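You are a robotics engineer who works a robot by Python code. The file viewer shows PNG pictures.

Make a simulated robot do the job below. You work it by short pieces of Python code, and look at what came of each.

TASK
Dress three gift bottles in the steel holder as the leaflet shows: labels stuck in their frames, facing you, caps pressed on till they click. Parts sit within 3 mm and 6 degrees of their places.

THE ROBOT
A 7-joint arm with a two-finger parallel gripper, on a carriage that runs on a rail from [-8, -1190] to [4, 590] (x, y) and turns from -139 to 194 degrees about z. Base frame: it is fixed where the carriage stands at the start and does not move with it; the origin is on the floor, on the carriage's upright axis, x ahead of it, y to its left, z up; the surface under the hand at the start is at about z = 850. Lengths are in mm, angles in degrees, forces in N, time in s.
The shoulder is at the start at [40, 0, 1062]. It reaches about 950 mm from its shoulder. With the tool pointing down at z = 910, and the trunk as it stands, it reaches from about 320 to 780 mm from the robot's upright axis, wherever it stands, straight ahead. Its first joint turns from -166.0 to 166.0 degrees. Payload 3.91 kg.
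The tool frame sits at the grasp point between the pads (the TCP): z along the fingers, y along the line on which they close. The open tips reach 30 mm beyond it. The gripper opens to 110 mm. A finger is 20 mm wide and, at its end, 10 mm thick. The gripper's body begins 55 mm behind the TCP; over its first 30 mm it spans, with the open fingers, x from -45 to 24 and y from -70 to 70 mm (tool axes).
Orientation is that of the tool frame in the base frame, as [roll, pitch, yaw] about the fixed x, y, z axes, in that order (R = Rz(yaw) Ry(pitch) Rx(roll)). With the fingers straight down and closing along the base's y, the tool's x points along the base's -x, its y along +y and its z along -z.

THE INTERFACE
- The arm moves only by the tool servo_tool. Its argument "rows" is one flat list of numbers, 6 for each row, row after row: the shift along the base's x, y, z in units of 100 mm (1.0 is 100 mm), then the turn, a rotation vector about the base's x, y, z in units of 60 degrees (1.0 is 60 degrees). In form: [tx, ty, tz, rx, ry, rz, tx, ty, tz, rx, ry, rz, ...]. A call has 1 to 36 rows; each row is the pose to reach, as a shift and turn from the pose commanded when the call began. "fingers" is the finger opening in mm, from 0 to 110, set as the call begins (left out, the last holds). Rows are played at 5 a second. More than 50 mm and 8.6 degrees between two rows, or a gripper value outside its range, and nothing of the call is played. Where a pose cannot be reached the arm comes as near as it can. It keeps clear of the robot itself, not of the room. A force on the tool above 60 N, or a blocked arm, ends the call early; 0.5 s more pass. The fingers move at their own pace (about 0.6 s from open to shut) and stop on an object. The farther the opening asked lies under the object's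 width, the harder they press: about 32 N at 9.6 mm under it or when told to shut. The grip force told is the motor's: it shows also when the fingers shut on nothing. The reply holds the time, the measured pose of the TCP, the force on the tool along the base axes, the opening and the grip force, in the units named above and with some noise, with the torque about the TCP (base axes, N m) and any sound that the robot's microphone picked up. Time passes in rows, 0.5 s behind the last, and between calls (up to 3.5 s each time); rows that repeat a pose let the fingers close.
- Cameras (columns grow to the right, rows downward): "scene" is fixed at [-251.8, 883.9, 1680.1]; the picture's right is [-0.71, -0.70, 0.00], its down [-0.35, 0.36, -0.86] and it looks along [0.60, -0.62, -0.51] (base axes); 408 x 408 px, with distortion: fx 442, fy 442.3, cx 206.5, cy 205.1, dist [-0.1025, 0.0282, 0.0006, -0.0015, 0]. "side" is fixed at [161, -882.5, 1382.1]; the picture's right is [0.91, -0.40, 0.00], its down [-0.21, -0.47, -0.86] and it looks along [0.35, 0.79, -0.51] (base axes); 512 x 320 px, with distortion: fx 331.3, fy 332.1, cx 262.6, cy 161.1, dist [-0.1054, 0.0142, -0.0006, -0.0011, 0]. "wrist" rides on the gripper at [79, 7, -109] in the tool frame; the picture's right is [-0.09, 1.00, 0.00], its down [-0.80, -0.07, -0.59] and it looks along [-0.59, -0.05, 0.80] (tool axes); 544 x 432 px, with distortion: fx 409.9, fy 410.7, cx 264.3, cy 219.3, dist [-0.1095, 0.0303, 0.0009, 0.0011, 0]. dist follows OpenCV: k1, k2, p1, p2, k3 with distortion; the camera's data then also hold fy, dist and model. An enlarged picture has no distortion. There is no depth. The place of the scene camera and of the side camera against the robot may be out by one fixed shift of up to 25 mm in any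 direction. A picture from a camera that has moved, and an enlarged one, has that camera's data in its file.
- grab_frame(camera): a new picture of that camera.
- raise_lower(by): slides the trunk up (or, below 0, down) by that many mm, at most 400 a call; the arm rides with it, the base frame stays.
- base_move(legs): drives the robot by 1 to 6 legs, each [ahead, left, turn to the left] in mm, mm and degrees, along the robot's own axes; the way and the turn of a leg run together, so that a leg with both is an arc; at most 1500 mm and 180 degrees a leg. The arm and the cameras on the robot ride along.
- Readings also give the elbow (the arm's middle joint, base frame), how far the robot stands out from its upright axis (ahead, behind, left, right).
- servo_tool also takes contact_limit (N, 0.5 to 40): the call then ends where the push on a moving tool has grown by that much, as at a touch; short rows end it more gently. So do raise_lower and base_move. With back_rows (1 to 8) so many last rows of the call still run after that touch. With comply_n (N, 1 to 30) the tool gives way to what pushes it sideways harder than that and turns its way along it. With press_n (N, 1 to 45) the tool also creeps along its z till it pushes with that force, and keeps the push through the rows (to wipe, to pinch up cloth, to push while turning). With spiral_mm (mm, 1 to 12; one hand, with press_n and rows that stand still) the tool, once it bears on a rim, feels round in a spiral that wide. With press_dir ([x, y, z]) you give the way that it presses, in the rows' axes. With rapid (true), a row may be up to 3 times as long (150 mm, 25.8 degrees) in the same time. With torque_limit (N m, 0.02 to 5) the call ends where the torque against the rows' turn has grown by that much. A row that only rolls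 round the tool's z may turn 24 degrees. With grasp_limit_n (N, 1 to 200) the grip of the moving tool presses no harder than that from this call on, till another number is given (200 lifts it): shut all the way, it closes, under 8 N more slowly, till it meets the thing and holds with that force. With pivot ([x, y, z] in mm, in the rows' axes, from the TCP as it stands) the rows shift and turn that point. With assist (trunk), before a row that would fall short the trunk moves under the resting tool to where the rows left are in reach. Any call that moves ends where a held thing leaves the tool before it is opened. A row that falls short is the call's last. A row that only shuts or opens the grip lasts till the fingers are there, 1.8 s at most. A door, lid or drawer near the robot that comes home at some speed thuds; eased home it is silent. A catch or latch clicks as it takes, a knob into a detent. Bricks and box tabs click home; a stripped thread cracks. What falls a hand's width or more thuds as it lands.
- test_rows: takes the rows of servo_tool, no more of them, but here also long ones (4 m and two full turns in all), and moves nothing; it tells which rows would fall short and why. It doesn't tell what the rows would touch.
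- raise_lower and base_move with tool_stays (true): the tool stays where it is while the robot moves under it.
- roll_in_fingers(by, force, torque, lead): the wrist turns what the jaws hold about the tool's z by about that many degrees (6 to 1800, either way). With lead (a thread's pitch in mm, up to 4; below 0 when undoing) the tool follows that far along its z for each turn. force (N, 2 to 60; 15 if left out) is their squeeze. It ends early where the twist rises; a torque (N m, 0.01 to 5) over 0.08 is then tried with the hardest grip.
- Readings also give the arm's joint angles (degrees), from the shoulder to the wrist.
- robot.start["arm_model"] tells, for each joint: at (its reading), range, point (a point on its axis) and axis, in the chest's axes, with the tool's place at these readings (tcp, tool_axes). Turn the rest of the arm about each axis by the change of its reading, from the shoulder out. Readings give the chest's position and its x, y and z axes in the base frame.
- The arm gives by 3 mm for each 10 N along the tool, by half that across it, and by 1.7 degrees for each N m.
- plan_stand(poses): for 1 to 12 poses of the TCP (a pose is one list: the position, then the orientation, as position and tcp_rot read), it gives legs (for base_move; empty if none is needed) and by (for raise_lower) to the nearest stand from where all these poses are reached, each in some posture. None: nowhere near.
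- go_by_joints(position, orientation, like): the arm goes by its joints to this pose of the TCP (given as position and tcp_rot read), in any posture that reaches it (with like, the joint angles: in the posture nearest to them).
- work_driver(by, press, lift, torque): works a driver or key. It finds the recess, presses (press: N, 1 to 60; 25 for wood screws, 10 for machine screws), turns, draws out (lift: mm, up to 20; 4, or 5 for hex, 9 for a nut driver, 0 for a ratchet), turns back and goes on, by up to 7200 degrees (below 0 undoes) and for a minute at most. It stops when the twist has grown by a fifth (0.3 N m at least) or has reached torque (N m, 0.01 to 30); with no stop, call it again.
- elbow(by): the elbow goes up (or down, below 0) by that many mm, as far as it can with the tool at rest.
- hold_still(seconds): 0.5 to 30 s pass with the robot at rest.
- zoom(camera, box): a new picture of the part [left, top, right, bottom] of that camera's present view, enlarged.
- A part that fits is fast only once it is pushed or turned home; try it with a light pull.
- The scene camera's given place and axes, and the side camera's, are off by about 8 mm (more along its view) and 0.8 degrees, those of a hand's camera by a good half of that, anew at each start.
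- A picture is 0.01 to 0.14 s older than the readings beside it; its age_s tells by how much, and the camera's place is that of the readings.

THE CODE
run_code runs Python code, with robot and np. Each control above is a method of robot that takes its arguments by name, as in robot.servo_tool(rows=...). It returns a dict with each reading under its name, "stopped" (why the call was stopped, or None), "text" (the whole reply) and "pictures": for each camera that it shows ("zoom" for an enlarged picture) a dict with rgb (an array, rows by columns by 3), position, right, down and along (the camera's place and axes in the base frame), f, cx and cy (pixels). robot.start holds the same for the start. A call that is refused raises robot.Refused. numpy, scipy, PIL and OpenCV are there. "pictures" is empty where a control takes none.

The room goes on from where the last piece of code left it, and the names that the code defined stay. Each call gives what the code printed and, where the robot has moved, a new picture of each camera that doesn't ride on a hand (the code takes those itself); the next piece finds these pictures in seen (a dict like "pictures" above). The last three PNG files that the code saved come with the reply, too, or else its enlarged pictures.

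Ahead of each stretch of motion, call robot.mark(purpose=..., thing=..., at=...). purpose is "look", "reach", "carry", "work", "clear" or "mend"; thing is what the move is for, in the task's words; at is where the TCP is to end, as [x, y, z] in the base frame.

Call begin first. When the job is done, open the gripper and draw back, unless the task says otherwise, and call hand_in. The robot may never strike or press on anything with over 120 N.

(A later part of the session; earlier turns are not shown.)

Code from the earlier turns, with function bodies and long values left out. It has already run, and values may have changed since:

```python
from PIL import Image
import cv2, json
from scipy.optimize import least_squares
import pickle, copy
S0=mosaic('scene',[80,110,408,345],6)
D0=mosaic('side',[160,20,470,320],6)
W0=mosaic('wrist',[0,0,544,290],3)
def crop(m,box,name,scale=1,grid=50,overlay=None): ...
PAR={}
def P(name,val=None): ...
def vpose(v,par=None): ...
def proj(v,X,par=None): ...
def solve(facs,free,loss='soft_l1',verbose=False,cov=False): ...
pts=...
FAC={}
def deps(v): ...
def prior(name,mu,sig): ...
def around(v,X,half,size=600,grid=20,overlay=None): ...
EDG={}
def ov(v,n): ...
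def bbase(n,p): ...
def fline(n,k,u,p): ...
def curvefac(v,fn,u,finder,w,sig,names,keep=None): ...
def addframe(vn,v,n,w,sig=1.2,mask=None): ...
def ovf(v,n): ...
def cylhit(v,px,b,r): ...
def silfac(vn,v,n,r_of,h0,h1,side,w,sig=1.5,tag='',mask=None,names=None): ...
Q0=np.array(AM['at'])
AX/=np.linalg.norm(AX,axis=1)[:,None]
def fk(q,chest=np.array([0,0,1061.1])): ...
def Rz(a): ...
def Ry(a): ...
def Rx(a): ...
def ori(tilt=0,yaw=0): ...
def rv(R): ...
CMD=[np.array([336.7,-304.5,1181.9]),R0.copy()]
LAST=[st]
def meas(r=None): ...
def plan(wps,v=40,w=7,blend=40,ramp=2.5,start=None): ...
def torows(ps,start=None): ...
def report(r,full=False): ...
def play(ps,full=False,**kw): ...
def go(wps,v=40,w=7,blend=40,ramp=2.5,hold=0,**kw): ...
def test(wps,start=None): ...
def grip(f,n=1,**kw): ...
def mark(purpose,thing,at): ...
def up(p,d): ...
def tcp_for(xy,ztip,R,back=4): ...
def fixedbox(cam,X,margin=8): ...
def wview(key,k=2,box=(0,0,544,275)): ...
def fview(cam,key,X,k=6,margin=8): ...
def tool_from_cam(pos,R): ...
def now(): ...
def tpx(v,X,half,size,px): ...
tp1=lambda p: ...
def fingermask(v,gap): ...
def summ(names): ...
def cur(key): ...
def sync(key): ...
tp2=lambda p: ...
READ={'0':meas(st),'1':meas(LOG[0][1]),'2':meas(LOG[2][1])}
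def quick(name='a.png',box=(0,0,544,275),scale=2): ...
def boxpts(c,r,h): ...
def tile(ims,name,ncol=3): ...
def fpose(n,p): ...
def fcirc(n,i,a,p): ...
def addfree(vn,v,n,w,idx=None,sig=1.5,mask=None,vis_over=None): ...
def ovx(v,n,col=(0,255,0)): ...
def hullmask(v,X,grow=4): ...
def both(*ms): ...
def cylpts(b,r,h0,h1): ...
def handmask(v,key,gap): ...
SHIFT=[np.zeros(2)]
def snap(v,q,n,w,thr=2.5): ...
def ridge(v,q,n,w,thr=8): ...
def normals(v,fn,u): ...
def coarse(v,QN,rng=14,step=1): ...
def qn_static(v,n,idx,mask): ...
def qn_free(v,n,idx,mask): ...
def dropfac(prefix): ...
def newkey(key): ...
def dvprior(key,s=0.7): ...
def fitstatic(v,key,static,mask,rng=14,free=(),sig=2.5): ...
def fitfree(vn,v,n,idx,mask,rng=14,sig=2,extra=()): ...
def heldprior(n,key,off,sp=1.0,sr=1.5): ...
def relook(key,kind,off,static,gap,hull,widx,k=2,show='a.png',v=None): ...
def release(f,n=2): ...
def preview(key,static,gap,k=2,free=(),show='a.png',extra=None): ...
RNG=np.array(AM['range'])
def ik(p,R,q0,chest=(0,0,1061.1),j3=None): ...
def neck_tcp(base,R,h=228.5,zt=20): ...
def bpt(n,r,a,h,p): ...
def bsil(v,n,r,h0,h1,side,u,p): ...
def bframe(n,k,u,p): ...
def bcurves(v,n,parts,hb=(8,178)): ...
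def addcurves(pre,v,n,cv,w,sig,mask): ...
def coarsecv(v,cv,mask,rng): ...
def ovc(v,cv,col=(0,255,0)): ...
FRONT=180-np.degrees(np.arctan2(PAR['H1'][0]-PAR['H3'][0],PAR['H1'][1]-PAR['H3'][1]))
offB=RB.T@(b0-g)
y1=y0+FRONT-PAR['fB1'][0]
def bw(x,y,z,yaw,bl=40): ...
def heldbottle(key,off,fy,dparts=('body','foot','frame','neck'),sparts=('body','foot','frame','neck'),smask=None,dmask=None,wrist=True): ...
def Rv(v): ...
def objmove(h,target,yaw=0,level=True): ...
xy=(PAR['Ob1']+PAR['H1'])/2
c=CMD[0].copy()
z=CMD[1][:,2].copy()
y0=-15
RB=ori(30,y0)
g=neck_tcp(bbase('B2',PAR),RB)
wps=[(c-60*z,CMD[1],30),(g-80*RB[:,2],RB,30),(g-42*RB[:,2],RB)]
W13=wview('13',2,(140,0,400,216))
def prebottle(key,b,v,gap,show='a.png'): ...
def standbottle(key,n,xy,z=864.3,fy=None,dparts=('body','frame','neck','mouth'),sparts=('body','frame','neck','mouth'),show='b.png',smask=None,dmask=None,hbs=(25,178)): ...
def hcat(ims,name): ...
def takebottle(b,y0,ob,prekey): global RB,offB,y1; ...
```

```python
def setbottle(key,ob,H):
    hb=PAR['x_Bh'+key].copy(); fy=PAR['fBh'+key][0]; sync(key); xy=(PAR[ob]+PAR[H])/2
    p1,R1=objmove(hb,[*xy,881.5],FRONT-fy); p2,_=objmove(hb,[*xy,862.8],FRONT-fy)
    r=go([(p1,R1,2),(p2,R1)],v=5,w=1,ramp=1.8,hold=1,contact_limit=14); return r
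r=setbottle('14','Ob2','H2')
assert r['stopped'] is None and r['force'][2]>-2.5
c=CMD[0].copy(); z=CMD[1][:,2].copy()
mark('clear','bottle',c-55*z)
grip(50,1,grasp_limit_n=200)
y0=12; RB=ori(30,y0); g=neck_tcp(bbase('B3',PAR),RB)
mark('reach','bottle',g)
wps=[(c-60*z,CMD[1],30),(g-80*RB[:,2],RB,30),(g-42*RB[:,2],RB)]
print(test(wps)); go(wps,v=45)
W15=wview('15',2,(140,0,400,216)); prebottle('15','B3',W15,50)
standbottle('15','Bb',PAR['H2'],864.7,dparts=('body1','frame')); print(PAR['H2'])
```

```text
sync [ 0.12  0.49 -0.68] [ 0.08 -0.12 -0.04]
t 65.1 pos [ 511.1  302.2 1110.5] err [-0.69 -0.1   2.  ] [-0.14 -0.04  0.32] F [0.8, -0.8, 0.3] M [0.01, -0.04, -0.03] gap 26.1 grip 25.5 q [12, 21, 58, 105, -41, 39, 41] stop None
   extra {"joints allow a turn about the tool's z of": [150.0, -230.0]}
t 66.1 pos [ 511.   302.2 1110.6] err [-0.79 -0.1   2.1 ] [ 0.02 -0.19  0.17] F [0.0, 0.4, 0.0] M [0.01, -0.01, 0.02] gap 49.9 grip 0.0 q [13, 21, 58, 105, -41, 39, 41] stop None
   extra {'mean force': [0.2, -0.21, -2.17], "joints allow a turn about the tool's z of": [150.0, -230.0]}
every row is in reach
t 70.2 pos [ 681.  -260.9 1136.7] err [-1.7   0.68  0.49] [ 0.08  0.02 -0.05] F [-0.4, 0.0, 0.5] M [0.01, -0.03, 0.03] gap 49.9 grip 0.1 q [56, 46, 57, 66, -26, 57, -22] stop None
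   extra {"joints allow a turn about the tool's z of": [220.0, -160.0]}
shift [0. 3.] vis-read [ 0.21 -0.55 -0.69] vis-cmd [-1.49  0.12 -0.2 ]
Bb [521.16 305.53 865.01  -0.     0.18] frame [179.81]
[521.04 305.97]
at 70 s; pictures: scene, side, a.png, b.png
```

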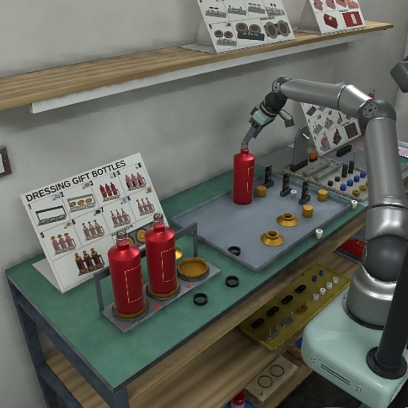

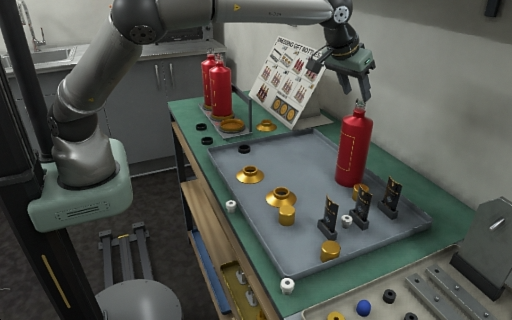

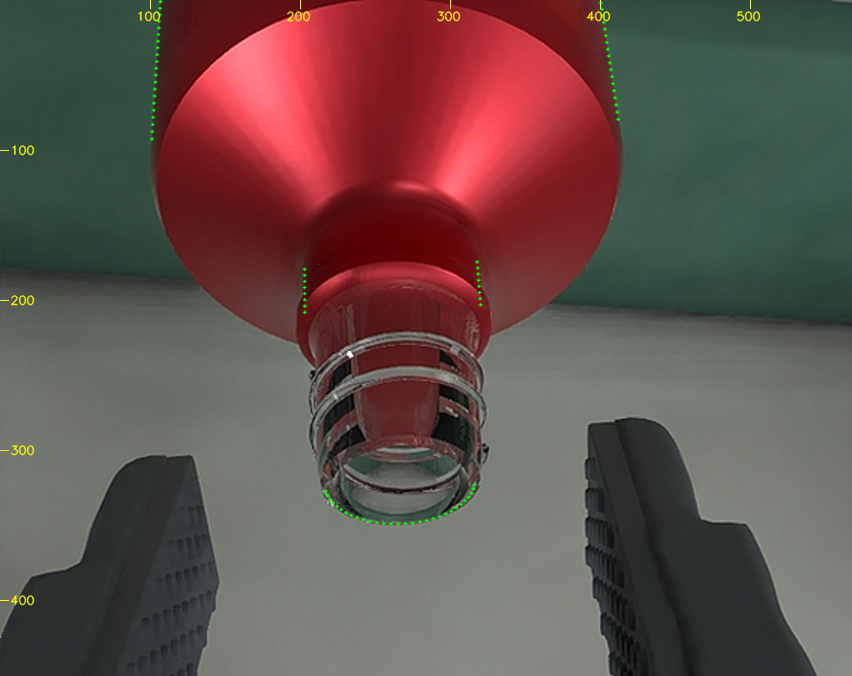

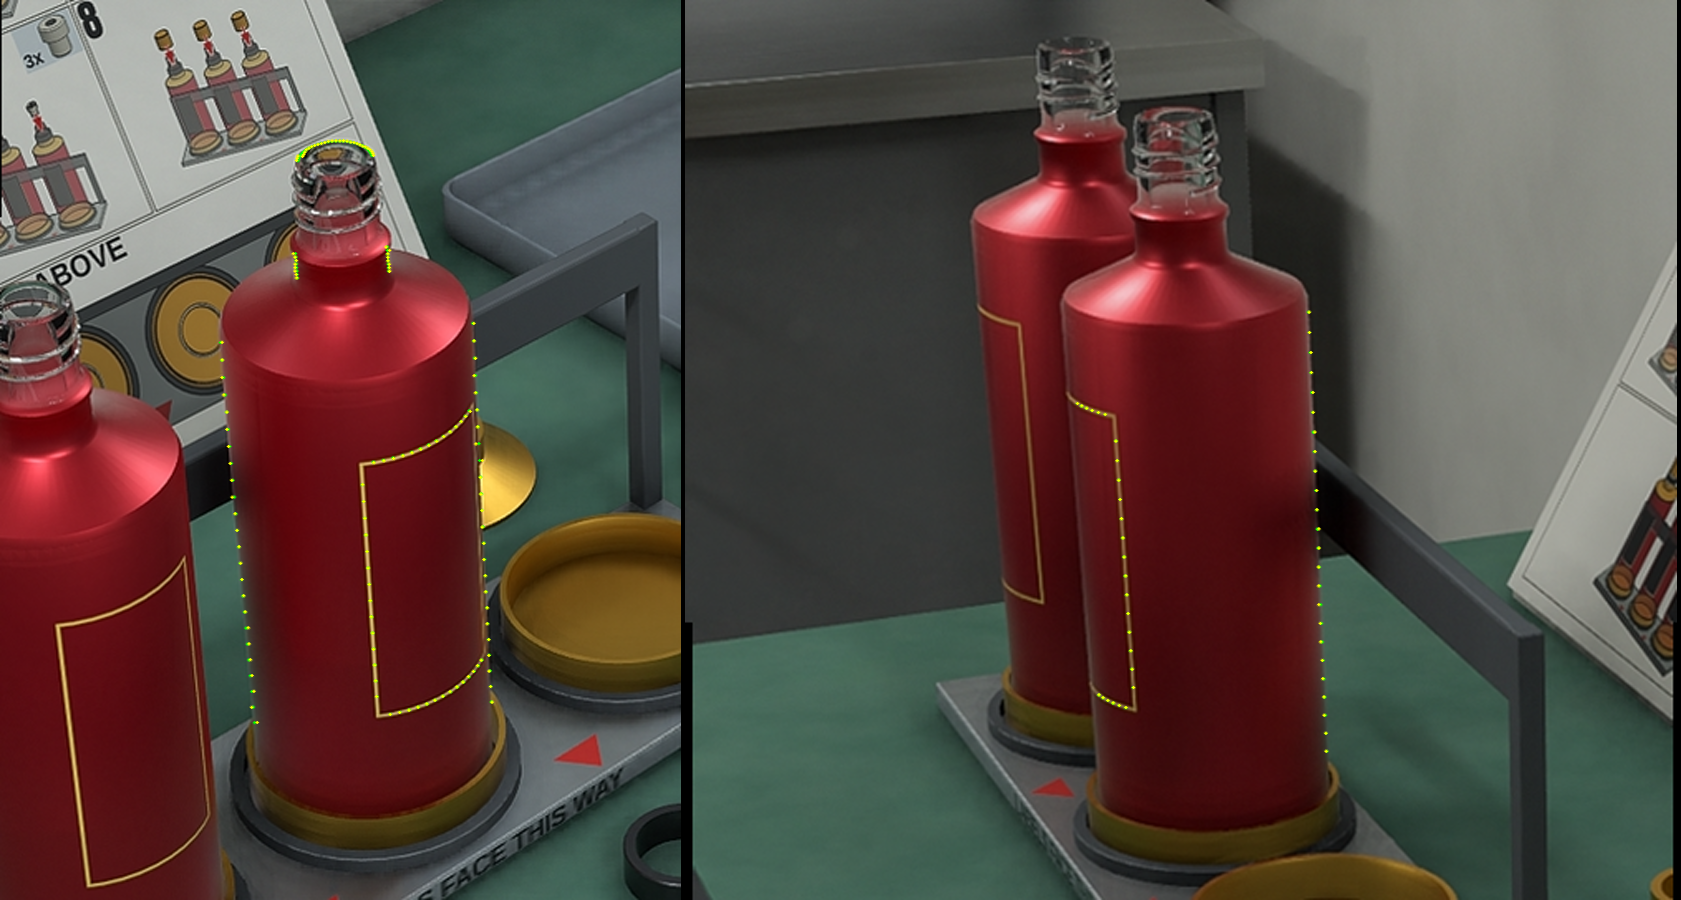

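```python
def takebottle(b,y0,ob,prekey):
    global offB,RB,y1
    sync(prekey); RB=ori(30,y0); g=neck_tcp(bbase(b,PAR),RB)
    go([(g-20*RB[:,2],RB,8),(g,RB)],v=18,fingers=40)
    r=grip(10,2,grasp_limit_n=25); assert 25<r['finger_gap']<30
    b0=bbase(b,PAR); offB=RB.T@(b0-g); y1=y0+FRONT-PAR['f'+b][0]; tx,ty=PAR[ob]
    mark('carry','bottle',bw(tx,ty,864.3,y1)[0])
    wps=[bw(b0[0]-3,b0[1]+3,900,y0,25),bw(495,45,903,y1,60),bw(495,ty-35,903,y1,30),bw(tx,ty,903,y1,10),bw(tx,ty,887,y1)]
    ps=plan(wps,v=34,ramp=4); print(len(ps)); play(ps+[ps[-1]]*2)
takebottle('B3',12,'Ob3','15')
hb,fy=heldbottle('16',offB,FRONT,('body1','frame'),('body','frame','neck'))
print(PAR['Ob3'],PAR['H3'])
```

```text
sync [-1.49  0.12 -0.2 ] [ 0.03 -0.01 -0.11]
t 71.5 pos [ 706.3 -257.3 1100.1] err [ 3.06 -0.09  0.26] [ 0.08  0.02 -0.05] F [0.9, -0.7, -1.2] M [0.0, -0.02, 0.02] gap 40.0 grip 0.1 q [53, 49, 54, 64, -28, 55, -21] stop None
   extra {"joints allow a turn about the tool's z of": [220.0, -160.0]}
t 72.5 pos [ 706.2 -257.  1100.1] err [2.96 0.21 0.26] [ 0.  -0.  -0.1] F [0.0, 0.8, 0.5] M [-0.02, -0.06, -0.03] gap 27.2 grip 27.0 q [53, 49, 54, 64, -28, 55, -21] stop None
   extra {'mean force': [0.0, 0.54, 0.17], "joints allow a turn about the tool's z of": [220.0, -160.0]}
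21
t 77.2 pos [ 511.8  189.1 1134.1] err [ 0.98 -1.32  1.28] [-0.    0.    0.21] F [0.0, 0.0, -4.8] M [0.02, 0.04, 0.03] gap 27.2 grip 27.0 q [84, -25, 94, 111, 28, 40, -3] stop None
   extra {'mean force': [0.15, 0.13, -5.8], "joints allow a turn about the tool's z of": [200.0, -200.0]}
bottle [519.55 190.24 886.83   0.28   0.14] frame [180.27] vis-cmd [ 0.28 -1.47  0.33]
[520.82 190.75] [520.52 190.99]
at 77 s; pictures: scene, side, a.png
```

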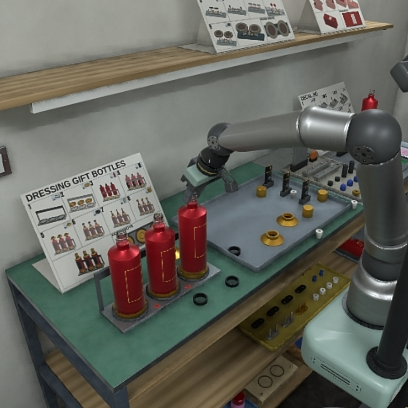

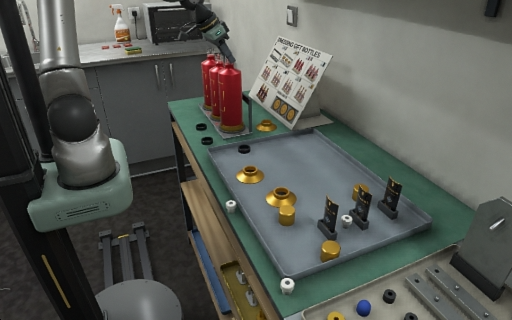

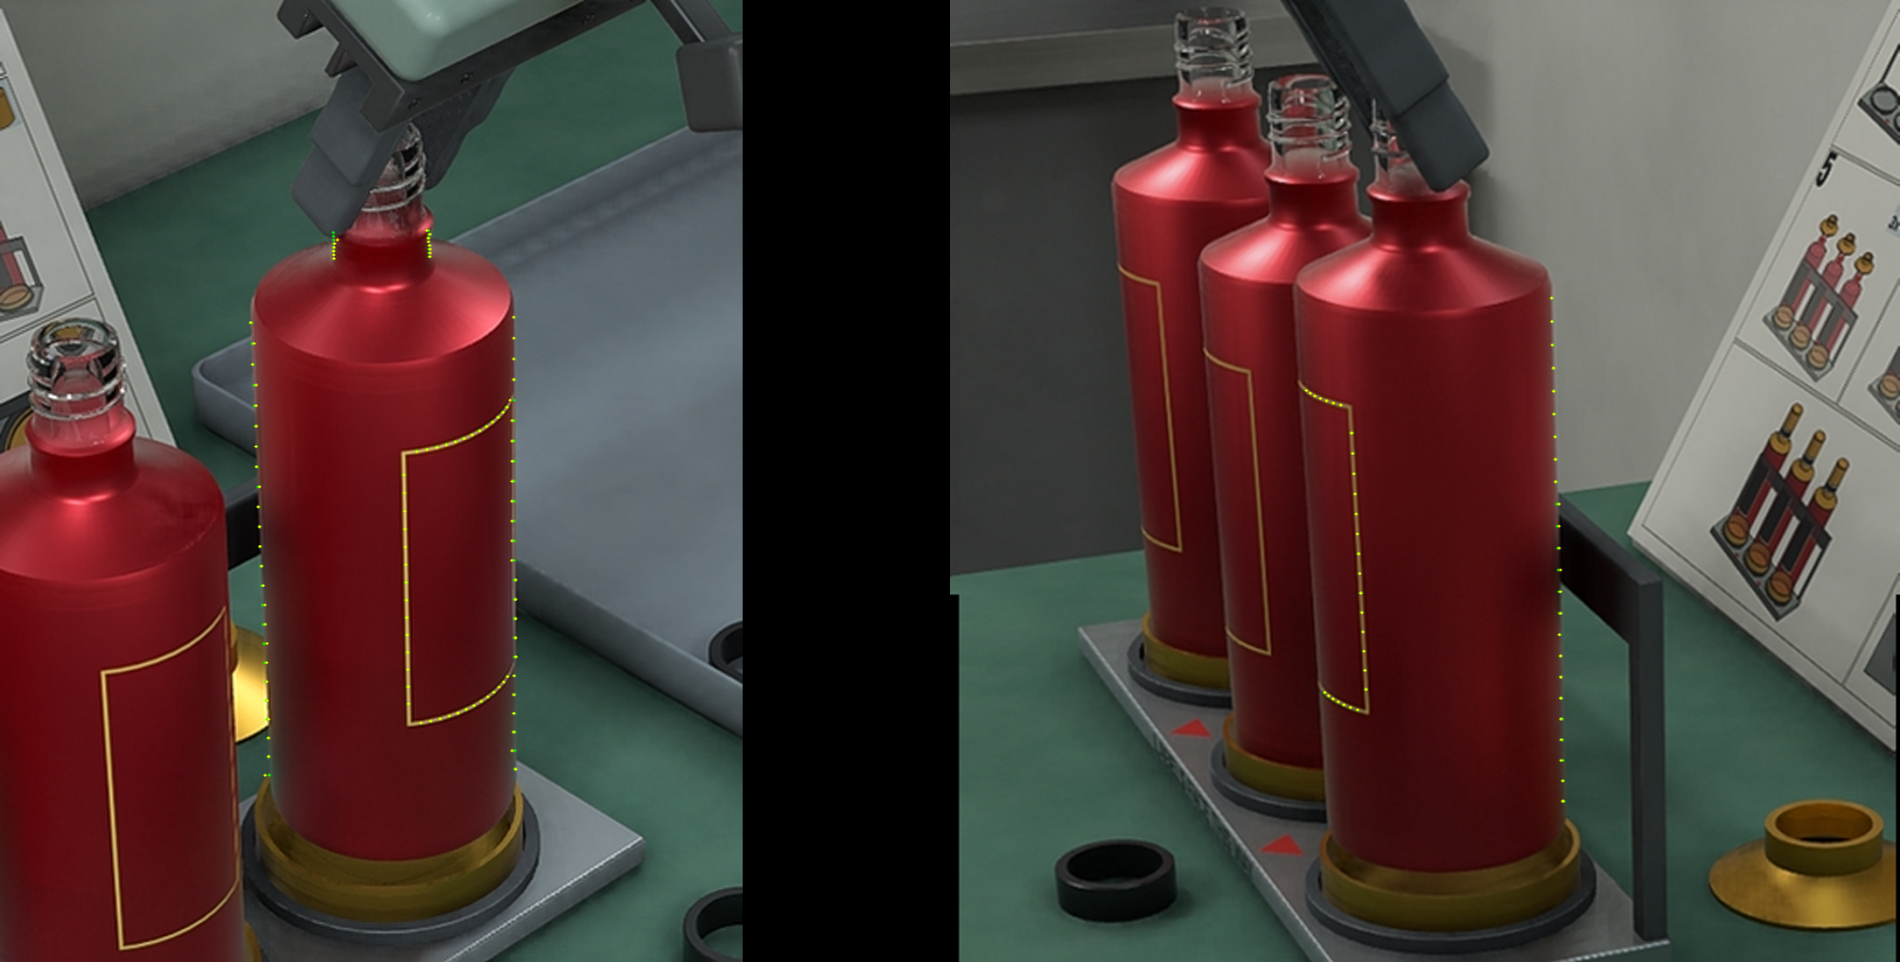

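```python
PATHS=[]
_play0=play
def play(ps,full=False,**kw):
    q0=np.array(LAST[0]['joint angles']); c0=copy.deepcopy(CMD); ch=np.array(LAST[0]['chest position'])
    r=_play0(ps,full,**kw); PATHS.append((q0,c0,ch,ps,np.array(r['joint angles']))); return r
r=setbottle('16','Ob3','H3')
assert r['stopped'] is None and r['force'][2]>-2.5
c=CMD[0].copy(); z=CMD[1][:,2].copy()
mark('clear','bottle',c-55*z)
r=grip(56,1,grasp_limit_n=200)
standbottle('17','Bc',PAR['H3'],864.7,dparts=('body1','frame'),sparts=('body','frame')); print(PAR['H3'])
# try to model the servo's IK
def jac(q):
    p,R,pts=fk(q); J=np.zeros((6,7)); Rr=np.eye(3)
    for i in range(7):
        a=Rr@AX[i]; J[:3,i]=np.cross(a,p-pts[i])/1000; J[3:,i]=a
        Rr=Rr@cv2.Rodrigues(AX[i]*np.radians(q[i]-Q0[i]))[0]
    return J
def simik(q0,ps,chest=(0,0,1061.1),sub=2,null=None,W=None,start=None):
    q=np.array(q0,float); out=[]; chest=np.array(chest,float); prev=start
    for p,R in ps:
        for it in range(sub*2):
            a,b,_=fk(q,chest); e=np.r_[(p-a)/1000,np.radians(rv(R@b.T))]
            if it<sub-1: e=e/(sub-it)
            J=jac(q); Wi=np.eye(7) if W is None else np.diag(1/np.array(W,float)); Jp=Wi@J.T@np.linalg.inv(J@Wi@J.T+1e-5*np.eye(6)); dq=Jp@e
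            if null: dq+=(np.eye(7)-Jp@J)@null(q)/(sub*2)
            q=np.clip(q+np.degrees(dq),RNG[:,0],RNG[:,1])
        out.append(q.copy())
    return np.array(out)
b0=bbase('B3',PAR); tx,ty=PAR['Ob3']; y0=12
wps=[bw(b0[0]-3,b0[1]+3,900,y0,25),bw(495,45,903,y1,60),bw(495,ty-35,903,y1,30),bw(tx,ty,903,y1,10),bw(tx,ty,887,y1)]
ps=plan(wps,v=34,ramp=4,start=[neck_tcp(b0,RB),RB])
print(np.round(simik([53,49,54,64,-28,55,-21],ps)[::4])); print(np.round(simik([53,49,54,64,-28,55,-21],ps)[-1]))
print(r['text'])
```

```text
sync [ 0.28 -1.47  0.33] [-0.04 -0.    0.17]
t 79.0 pos [ 512.6  192.7 1110.5] err [0.98 1.85 1.4 ] [ 0.03 -0.27 -0.15] F [1.3, 0.8, 3.2] M [0.06, 0.02, 0.0] gap 27.2 grip 26.5 q [86, -26, 97, 113, 30, 36, -3] stop None
   extra {"joints allow a turn about the tool's z of": [200.0, -200.0]}
t 80.5 pos [ 513.   192.8 1110.6] err [1.38 1.95 1.5 ] [ 0.03 -0.17  0.15] F [-0.4, 0.1, -0.8] M [-0.02, -0.02, 0.02] gap 56.3 grip 0.0 q [86, -26, 97, 113, 30, 36, -3] stop None
   extra {'mean force': [0.15, 0.29, -0.46], "joints allow a turn about the tool's z of": [200.0, -200.0]}
Bc [521.2  191.55 865.03   0.08   0.09] frame [179.42]
[520.52 190.99]
[[ 53.  49.  54.  65. -28.  55. -21.]
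 [ 57.  38.  57.  77. -25.  52. -15.]
 [ 65.  20.  64. 101. -17.  40.  -4.]
 [ 79.  -9.  74. 117.  20.  37. -19.]
 [ 72. -23.  78. 116.  28.  41.  -8.]
 [ 83. -27.  92. 111.  31.  41.  -5.]]
[ 83. -27.  92. 111.  31.  41.  -5.]
time_s: 80.5
position: [513.0, 192.8, 1110.6]
tcp_rot: [-179.7, 30.3, -178.4]
force: [-0.4, 0.1, -0.8]
mean force: [0.15, 0.29, -0.46]
moment: [-0.02, -0.02, 0.02]
finger_gap: 56.3
gripper_force: 0.0
joint angles: [86.1, -26.5, 97.0, 112.7, 29.9, 36.4, -2.6]
elbow: [65.7, 178.6, 1399.8]
joints allow a turn about the tool's z of: [200.0, -200.0]
trunk travel left (down, up): [-507.0, 83.0]
robot x, y, heading: [0.0, -1.1, 0.2]
stands out: [537.0, 209.0, 800.0, 1401.0]
chest position: [0.2, 0.5, 1063.1]
chest axes: [[1.0, 0.0, 0.0], [0.0, 1.0, 0.0], [0.0, 0.0, 1.0]]
at 80 s; pictures: scene, side, b.png
```

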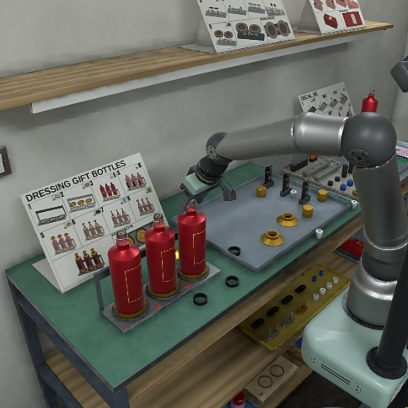

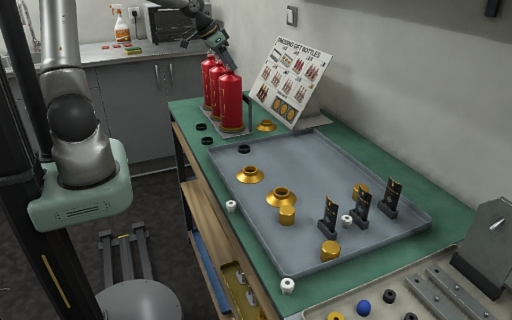

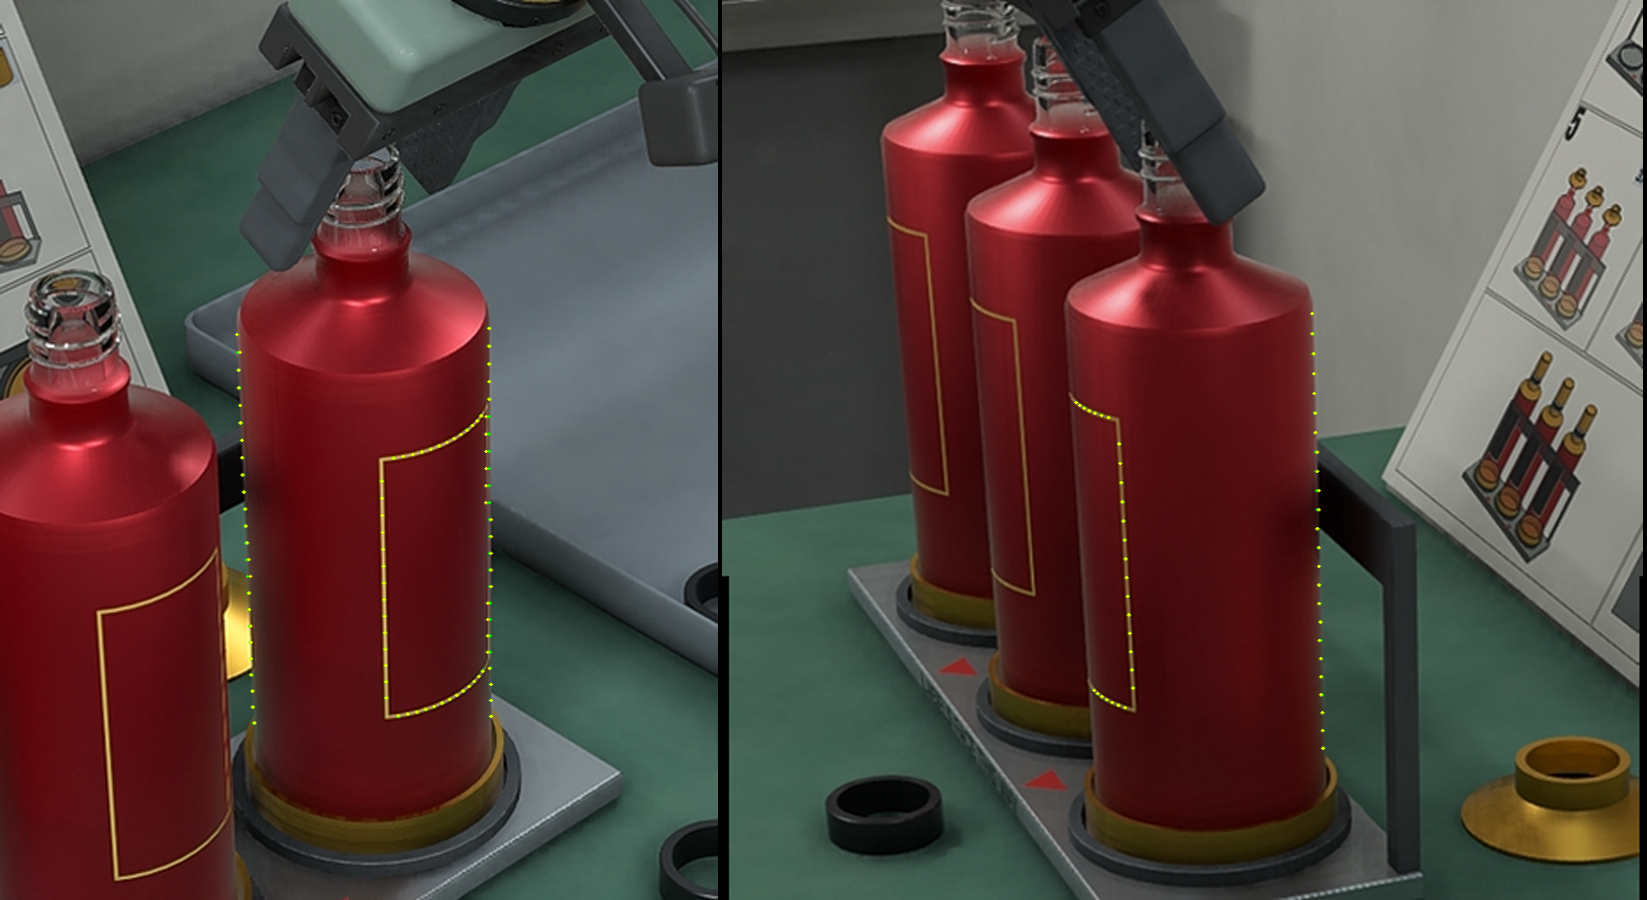

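```python
sd=solve(list(FAC.values()),[n for n in PAR],verbose=True,cov=True)
summ(['cam_wrist','cam_scene','cam_side','tg','zs','dF','dN','dO','dH','H1','H2','H3','x_Ba','x_Bb','x_Bc'])
XX=np.vstack([boxpts([537,-414,854],32,100),boxpts([717,-414,854],32,100)])
S17=fview('scene','17',XX,6,2); D17=fview('side','17',XX,6,2)
tile([around(D17,[535,-414,935],70,630,10),around(D17,[625,-415,935],70,630,10),around(D17,[715,-415,935],70,630,10),
      around(S17,[535,-414,935],50,630,10),around(W0,[535,-414,945],80,630,10),around(D17,[535,-414,870],80,630,10)],'a.png')
```

```text
cost 676.8 n 11220 rms 0.36
code8:56: RuntimeWarning: invalid value encountered in sqrt
  C=np.linalg.pinv(s.jac.T@s.jac); sd=np.sqrt(np.diag(C)); return {n:sd[off[n]:off[n]+len(PAR[n])] for n in names}
cam_wrist [ 1.99  6.28 -5.65  0.35 -0.32 -0.23] [0.1  0.24 0.31 0.05 0.05 0.04]
cam_scene [-10.23   0.7  -15.12   0.69  -0.64  -0.14] [0.93 0.52 0.96 0.02 0.04 0.02]
cam_side [-1.29 -6.52 14.92 -0.13  0.45 -0.09] [0.74 0.39 0.76 0.01 0.04 0.02]
tg [ 23.34 -64.23  46.    25.22   9.72  30.02  55.92] [0.21 0.33 0.12 0.09 0.11 0.31 0.16]
zs [850.27 854.15 861.84 862.43] [0.33 0.33 0.34 0.34]
dF [ 39.92  34.98  54.44 154.32] [0.04 0.09 0.13 0.15]
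dN [14.45] [0.06]
dO [43.72 41.52 16.96] [0.04 0.04 0.07]
dH [49.35 44.62  5.52] [0.05 0.05 0.08]
H1 [522.19 421.13] [0.37 0.31]
H2 [521.44 306.13] [0.33 0.27]
H3 [520.77 191.16] [0.3  0.24]
x_Ba [522.69 419.74 864.81   0.05   0.16] [0.43 0.39 0.36 0.09 0.09]
x_Bb [521.44 305.74 865.09   0.01   0.2 ] [0.41 0.4  0.39 0.12 0.13]
x_Bc [521.42 191.73 865.11   0.09   0.1 ] [0.39 0.42 0.4  0.17 0.13]
at 80 s; pictures: a.png
```

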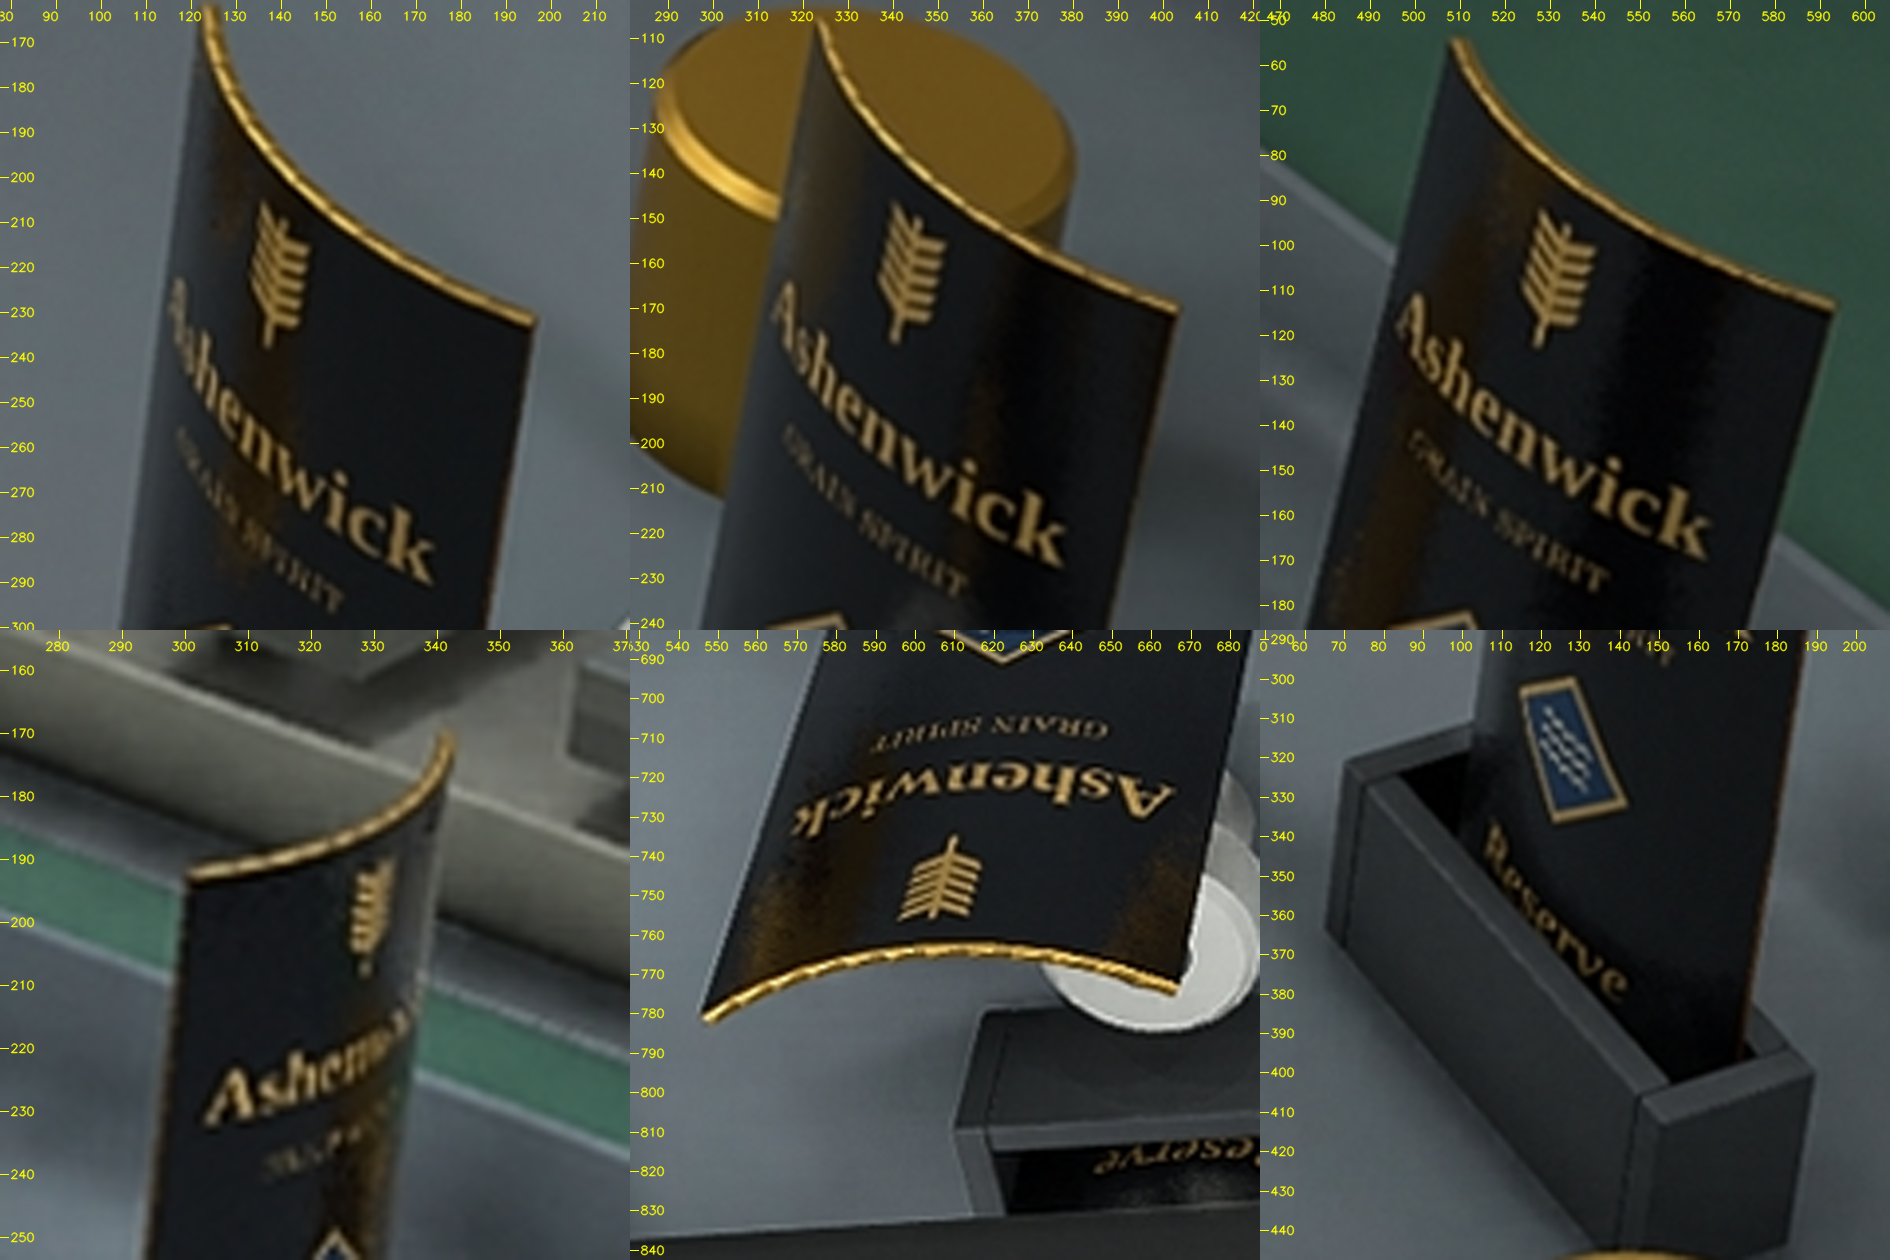

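```python
P('dL',[41.3,22.4,1.3,96]); FAC['p_dL']=prior('dL',PAR['dL'],[0.7,1,0.2,1])
def lpose(n,p): a=p['x_'+n]; return a[:3],Rv(a[3:6])
def lloc(d,r,s,z):
    th=np.arcsin(d[1]/d[0]); a=s*th; return np.stack([-r*np.cos(a)+d[0]*np.cos(th),r*np.sin(a),z+0*a],1)
def lpt(n,dr,s,z,p):
    o,R=lpose(n,p); d=p['dL']; return lloc(d,d[0]-dr*d[2],s,z)@R.T+o
def lcurves(v,n,zlow=-68,parts=('top','l','r'),zhi=-3):
    out=[]
    if 'top' in parts: out.append(('top',lambda u,p:lpt(n,.5,u,0*u,p),np.linspace(-.92,.92,24),ridge,['dL']))
    o,R=lpose(n,PAR); c=R.T@(vpose(v)[0]-o); th=np.arcsin(PAR['dL'][1]/PAR['dL'][0])
    for s,tag in((1,'l'),(-1,'r')):
        if tag not in parts: continue
        cc=c-[0,s*PAR['dL'][1],0]
        if cc[:2]@[-np.cos(th),s*np.sin(th)]<0.05*np.linalg.norm(cc[:2]): continue
        endvis=cc[:2]@[np.sin(th),s*np.cos(th)]>0.2*np.linalg.norm(cc[:2])
        out.append((tag,lambda u,p,s=s,e=endvis:lpt(n,.5 if e else 0,s+0*u,zhi+(zlow-zhi)*u,p),np.linspace(0,1,24),ridge if endvis else snap,['dL']))
    return out
for i in (1,2,3):
    a,b=PAR['pt_L%da'%i],PAR['pt_L%db'%i]; P('x_L%d'%i,np.r_[(a+b)/2-[.3,0,0],0,0,0])
    FAC['p_L%d'%i]=((lambda p,n='x_L%d'%i:np.r_[(p[n][2]-p['dL'][3]-p['zs'][1])/0.05,p[n][3:5]/0.3,p[n][5]/3]),['x_L%d'%i,'dL','zs'])
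    # end points of the top ridge
    for tag,s in(('a',1),('b',-1)):
        for j,(v,px) in enumerate(pts['L%d%s'%(i,tag)]):
            FAC['pt_L%d%s_%d'%(i,tag,j)]=((lambda p,v=v,px=np.array(px,float),n='L%d'%i,s=s:(proj(v,lpt(n,.5,np.array([s*1.]),0,p),p)[0]-px)/1.5),deps(v)+['x_L%d'%i,'dL'])
        PAR.pop('pt_L%d%s'%(i,tag))
LV=[('S0',S0,'L1'),('S0',S0,'L2'),('S0',S0,'L3'),('D0',D0,'L1'),('D0',D0,'L2'),('D0',D0,'L3'),('W0',W0,'L1')]
for w in (4,3):
    for vn,v,n in LV: addcurves('l_%s_%s'%(vn,n),v,n,lcurves(v,n),w,1.2,None)
    sd=solve(list(FAC.values()),['x_L1','x_L2','x_L3','dL'],verbose=True,cov=True)
summ(['x_L1','x_L2','x_L3','dL'])
tile([around(v,PAR['x_'+n][:3]-[0,0,35],130 if v is D0 else 100,470,0,ovc(v,lcurves(v,n))) for vn,v,n in LV],'a.png',4)
RL=np.array([[0,0,1],[0,-1,0],[1,0,0]],float)  # columns x,y,z
rng=np.random.default_rng(0)
def iks(p,R,chest,n=60):
    out=[]
    for i in range(n):
        q0=rng.uniform(RNG[:,0],RNG[:,1])
        def f(q):
            a,b,_=fk(q,np.array(chest,float)); return np.r_[a-p,rv(b@R.T)*3]
        s=least_squares(f,q0,bounds=(RNG[:,0],RNG[:,1]),max_nfev=60)
        if s.cost<1e-3:
            pts_=fk(s.x,np.array(chest,float))[2]; mg=np.min(np.minimum(s.x-RNG[:,0],RNG[:,1]-s.x))
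            if pts_[3][2]>1150: out.append((np.round(s.x).astype(int).tolist(),np.round(pts_[3]).astype(int).tolist(),round(mg)))
    return sorted(out,key=lambda a:-a[2])
for nm,p in (('L1',[508,-414,936]),('Hb',[458,306,1003])):
    print(nm)
    for o in iks(np.array(p,float),RL,(0,0,1062))[:14]: print('  ',o)
```

```text
cost 90.4 n 486 rms 0.7
cost 45.5 n 411 rms 0.51
x_L1 [ 536.8  -414.29  950.33   -0.02   -0.01   -0.46] [0.14 0.13 0.13 0.13 0.18 0.36]
x_L2 [ 626.94 -414.33  950.33    0.31   -0.5    -0.43] [0.15 0.16 0.14 0.22 0.25 0.29]
x_L3 [ 716.87 -415.15  950.34   -0.01    0.07   -0.67] [0.2  0.2  0.14 0.2  0.25 0.32]
dL [41.36 22.79  1.38 96.18] [0.56 0.08 0.18 0.13]
L1
   ([71, 55, 17, 106, 114, 69, 12], [159, -310, 1251], 41)
   ([86, 62, 37, 106, 106, 54, 6], [84, -347, 1216], 41)
   ([82, 59, 31, 106, 108, 59, 8], [106, -337, 1229], 41)
   ([63, 54, 7, 106, 118, 75, 15], [193, -290, 1258], 40)
   ([64, 54, 8, 106, 118, 75, 15], [190, -292, 1257], 40)
   ([55, 53, -4, 106, 122, 81, 19], [228, -268, 1259], 34)
   ([47, 54, -14, 106, 127, 87, 23], [260, -246, 1254], 28)
   ([39, 57, -24, 106, -48, -92, -152], [293, -222, 1242], 20)
   ([33, 59, -30, 106, 136, 96, 31], [315, -205, 1231], 19)
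   ([27, 63, -40, 106, 142, 101, 37], [344, -179, 1208], 14)
   ([24, 65, -43, 106, -35, -103, -141], [354, -170, 1198], 12)
   ([-153, -63, 141, 106, -39, -101, -144], [341, -182, 1211], 6)
   ([66, 54, 11, 106, -64, -73, -166], [180, -298, 1256], 6)
   ([-93, -62, -142, 106, 105, 53, 6], [79, -349, 1213], 5)
Hb
   ([-42, 37, 15, 131, -127, 90, -16], [228, 180, 1341], 16)
   ([-37, 38, 21, 131, -129, 92, -18], [244, 168, 1338], 16)
   ([70, -66, 115, 131, -119, 37, 20], [-47, 345, 1202], 16)
   ([-46, 37, 10, 131, -126, 87, -14], [214, 190, 1344], 16)
   ([-31, 40, 27, 131, -130, 95, -20], [262, 155, 1332], 16)
   ([-102, 55, -55, 131, -117, 48, 11], [1, 323, 1262], 16)
   ([-106, 60, -60, 131, -117, 43, 15], [-23, 334, 1235], 16)
   ([-113, 73, -70, 131, -122, 29, 28], [-71, 353, 1158], 16)
   ([-46, 37, 10, 131, -126, 87, -14], [214, 190, 1344], 16)
   ([-72, 38, -19, 131, -121, 73, -5], [131, 247, 1339], 16)
   ([-94, 47, -44, 131, -118, 58, 5], [47, 298, 1301], 16)
   ([-64, 37, -10, 131, -122, 78, -8], [159, 228, 1344], 16)
   ([70, -67, 114, 131, -119, 36, 21], [-50, 346, 1197], 16)
   ([-69, 38, -15, 131, -122, 75, -6], [143, 239, 1341], 16)
at 80 s; pictures: a.png
```

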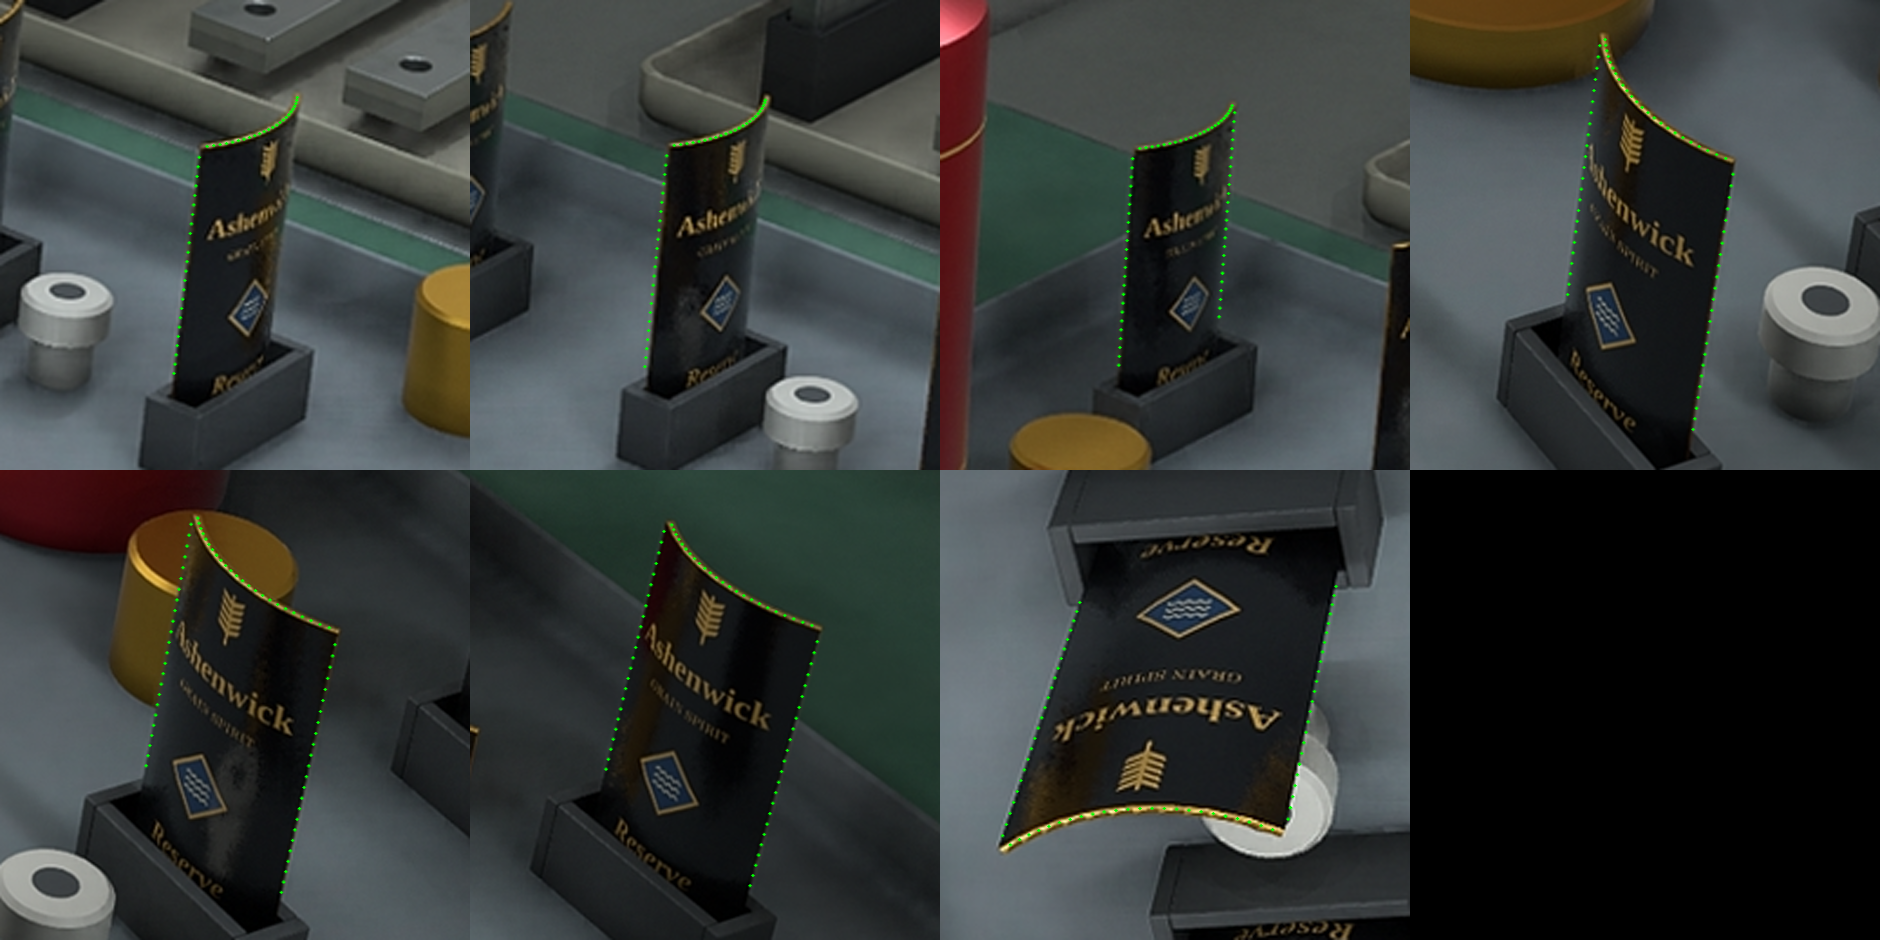

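```python
def ikbest(p,R,chest,q0,wt=None):
    chest=np.array(chest,float); mid=RNG.mean(1); half=(RNG[:,1]-RNG[:,0])/2
    def f(q):
        a,b,_=fk(q,chest); return np.r_[a-p,rv(b@R.T)*3,0.5*((q-mid)/half)**4]
    s=least_squares(f,np.clip(q0,RNG[:,0]+1,RNG[:,1]-1),bounds=(RNG[:,0],RNG[:,1]),max_nfev=200); return s.x,np.linalg.norm(s.fun[:6])
for yb in (-200,-260,-320,-620):
    print('base',yb)
    for nm,p,q0 in (('L1',[508,-414,936],[80,60,60,110,-140,100,-20]),('L3',[688,-415,936],[60,60,60,100,-140,70,-20]),('Hc',[458,191,1003],[-40,40,15,110,-120,80,-10]),('Ha',[458,421,1003],[-60,50,15,60,-110,80,-10])):
        q,e=ikbest(np.array(p,float),RL,(0,yb,1062),np.array(q0,float)); print('  ',nm,np.round(q),round(e,1),np.round(fk(q,np.array([0,yb,1062.]))[2][3]))
```

```text
base -200
   L1 [ -29.  109.  -76.  134. -156.  106.   93.] 0.0 [370. -58. 932.]
   L3 [  79.  118.   97.  105. -164.   24. -133.] 15.0 [ 141. -524.  888.]
   Hc [ -89.   47.  -33.  117. -108.   61.  -11.] 0.0 [  66.   99. 1299.]
   Ha [-87.  67. -31.  67. -79.  60. -49.] 0.0 [  78.  160. 1183.]
base -260
   L1 [ -40.  105.  -72.  139. -156.  102.   90.] 0.0 [341. -54. 949.]
   L3 [ -35.  102.  -80.  110. -164.   76.   85.] 0.0 [363. -76. 976.]
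   Hc [ -86.   49.  -27.  107. -103.   63.  -20.] 0.0 [  80.   46. 1286.]
   Ha [-83.  76. -30.  43. -71.  64. -63.] 0.0 [ 105.  112. 1119.]
base -320
   L1 [ -51.  101.  -68.  143. -156.   95.   86.] 0.0 [301. -54. 977.]
   L3 [ -44.   99.  -77.  113. -164.   72.   82.] 0.0 [337. -89. 995.]
   Hc [-85.  53. -24.  95. -97.  63. -29.] 0.0 [  85.    2. 1262.]
   Ha [ -73.   89.    8.   12. -101.   70.  -79.] 19.5 [ 148.   45. 1033.]
base -620
   L1 [ -72.   55.  -36.  134. -135.   71.   22.] 0.0 [ 161. -312. 1253.]
   L3 [ -58.   64.  -42.  106. -145.   55.   21.] 0.0 [ 251. -334. 1202.]
   Hc [ -73.   88.   10.   12. -105.   60.  -79.] 65.4 [ 147. -254. 1035.]
   Ha [ -71.   88.   25.   12. -124.   35.  -77.] 236.3 [ 147. -254. 1041.]
at 80 s; pictures: none, as the robot has not moved
```

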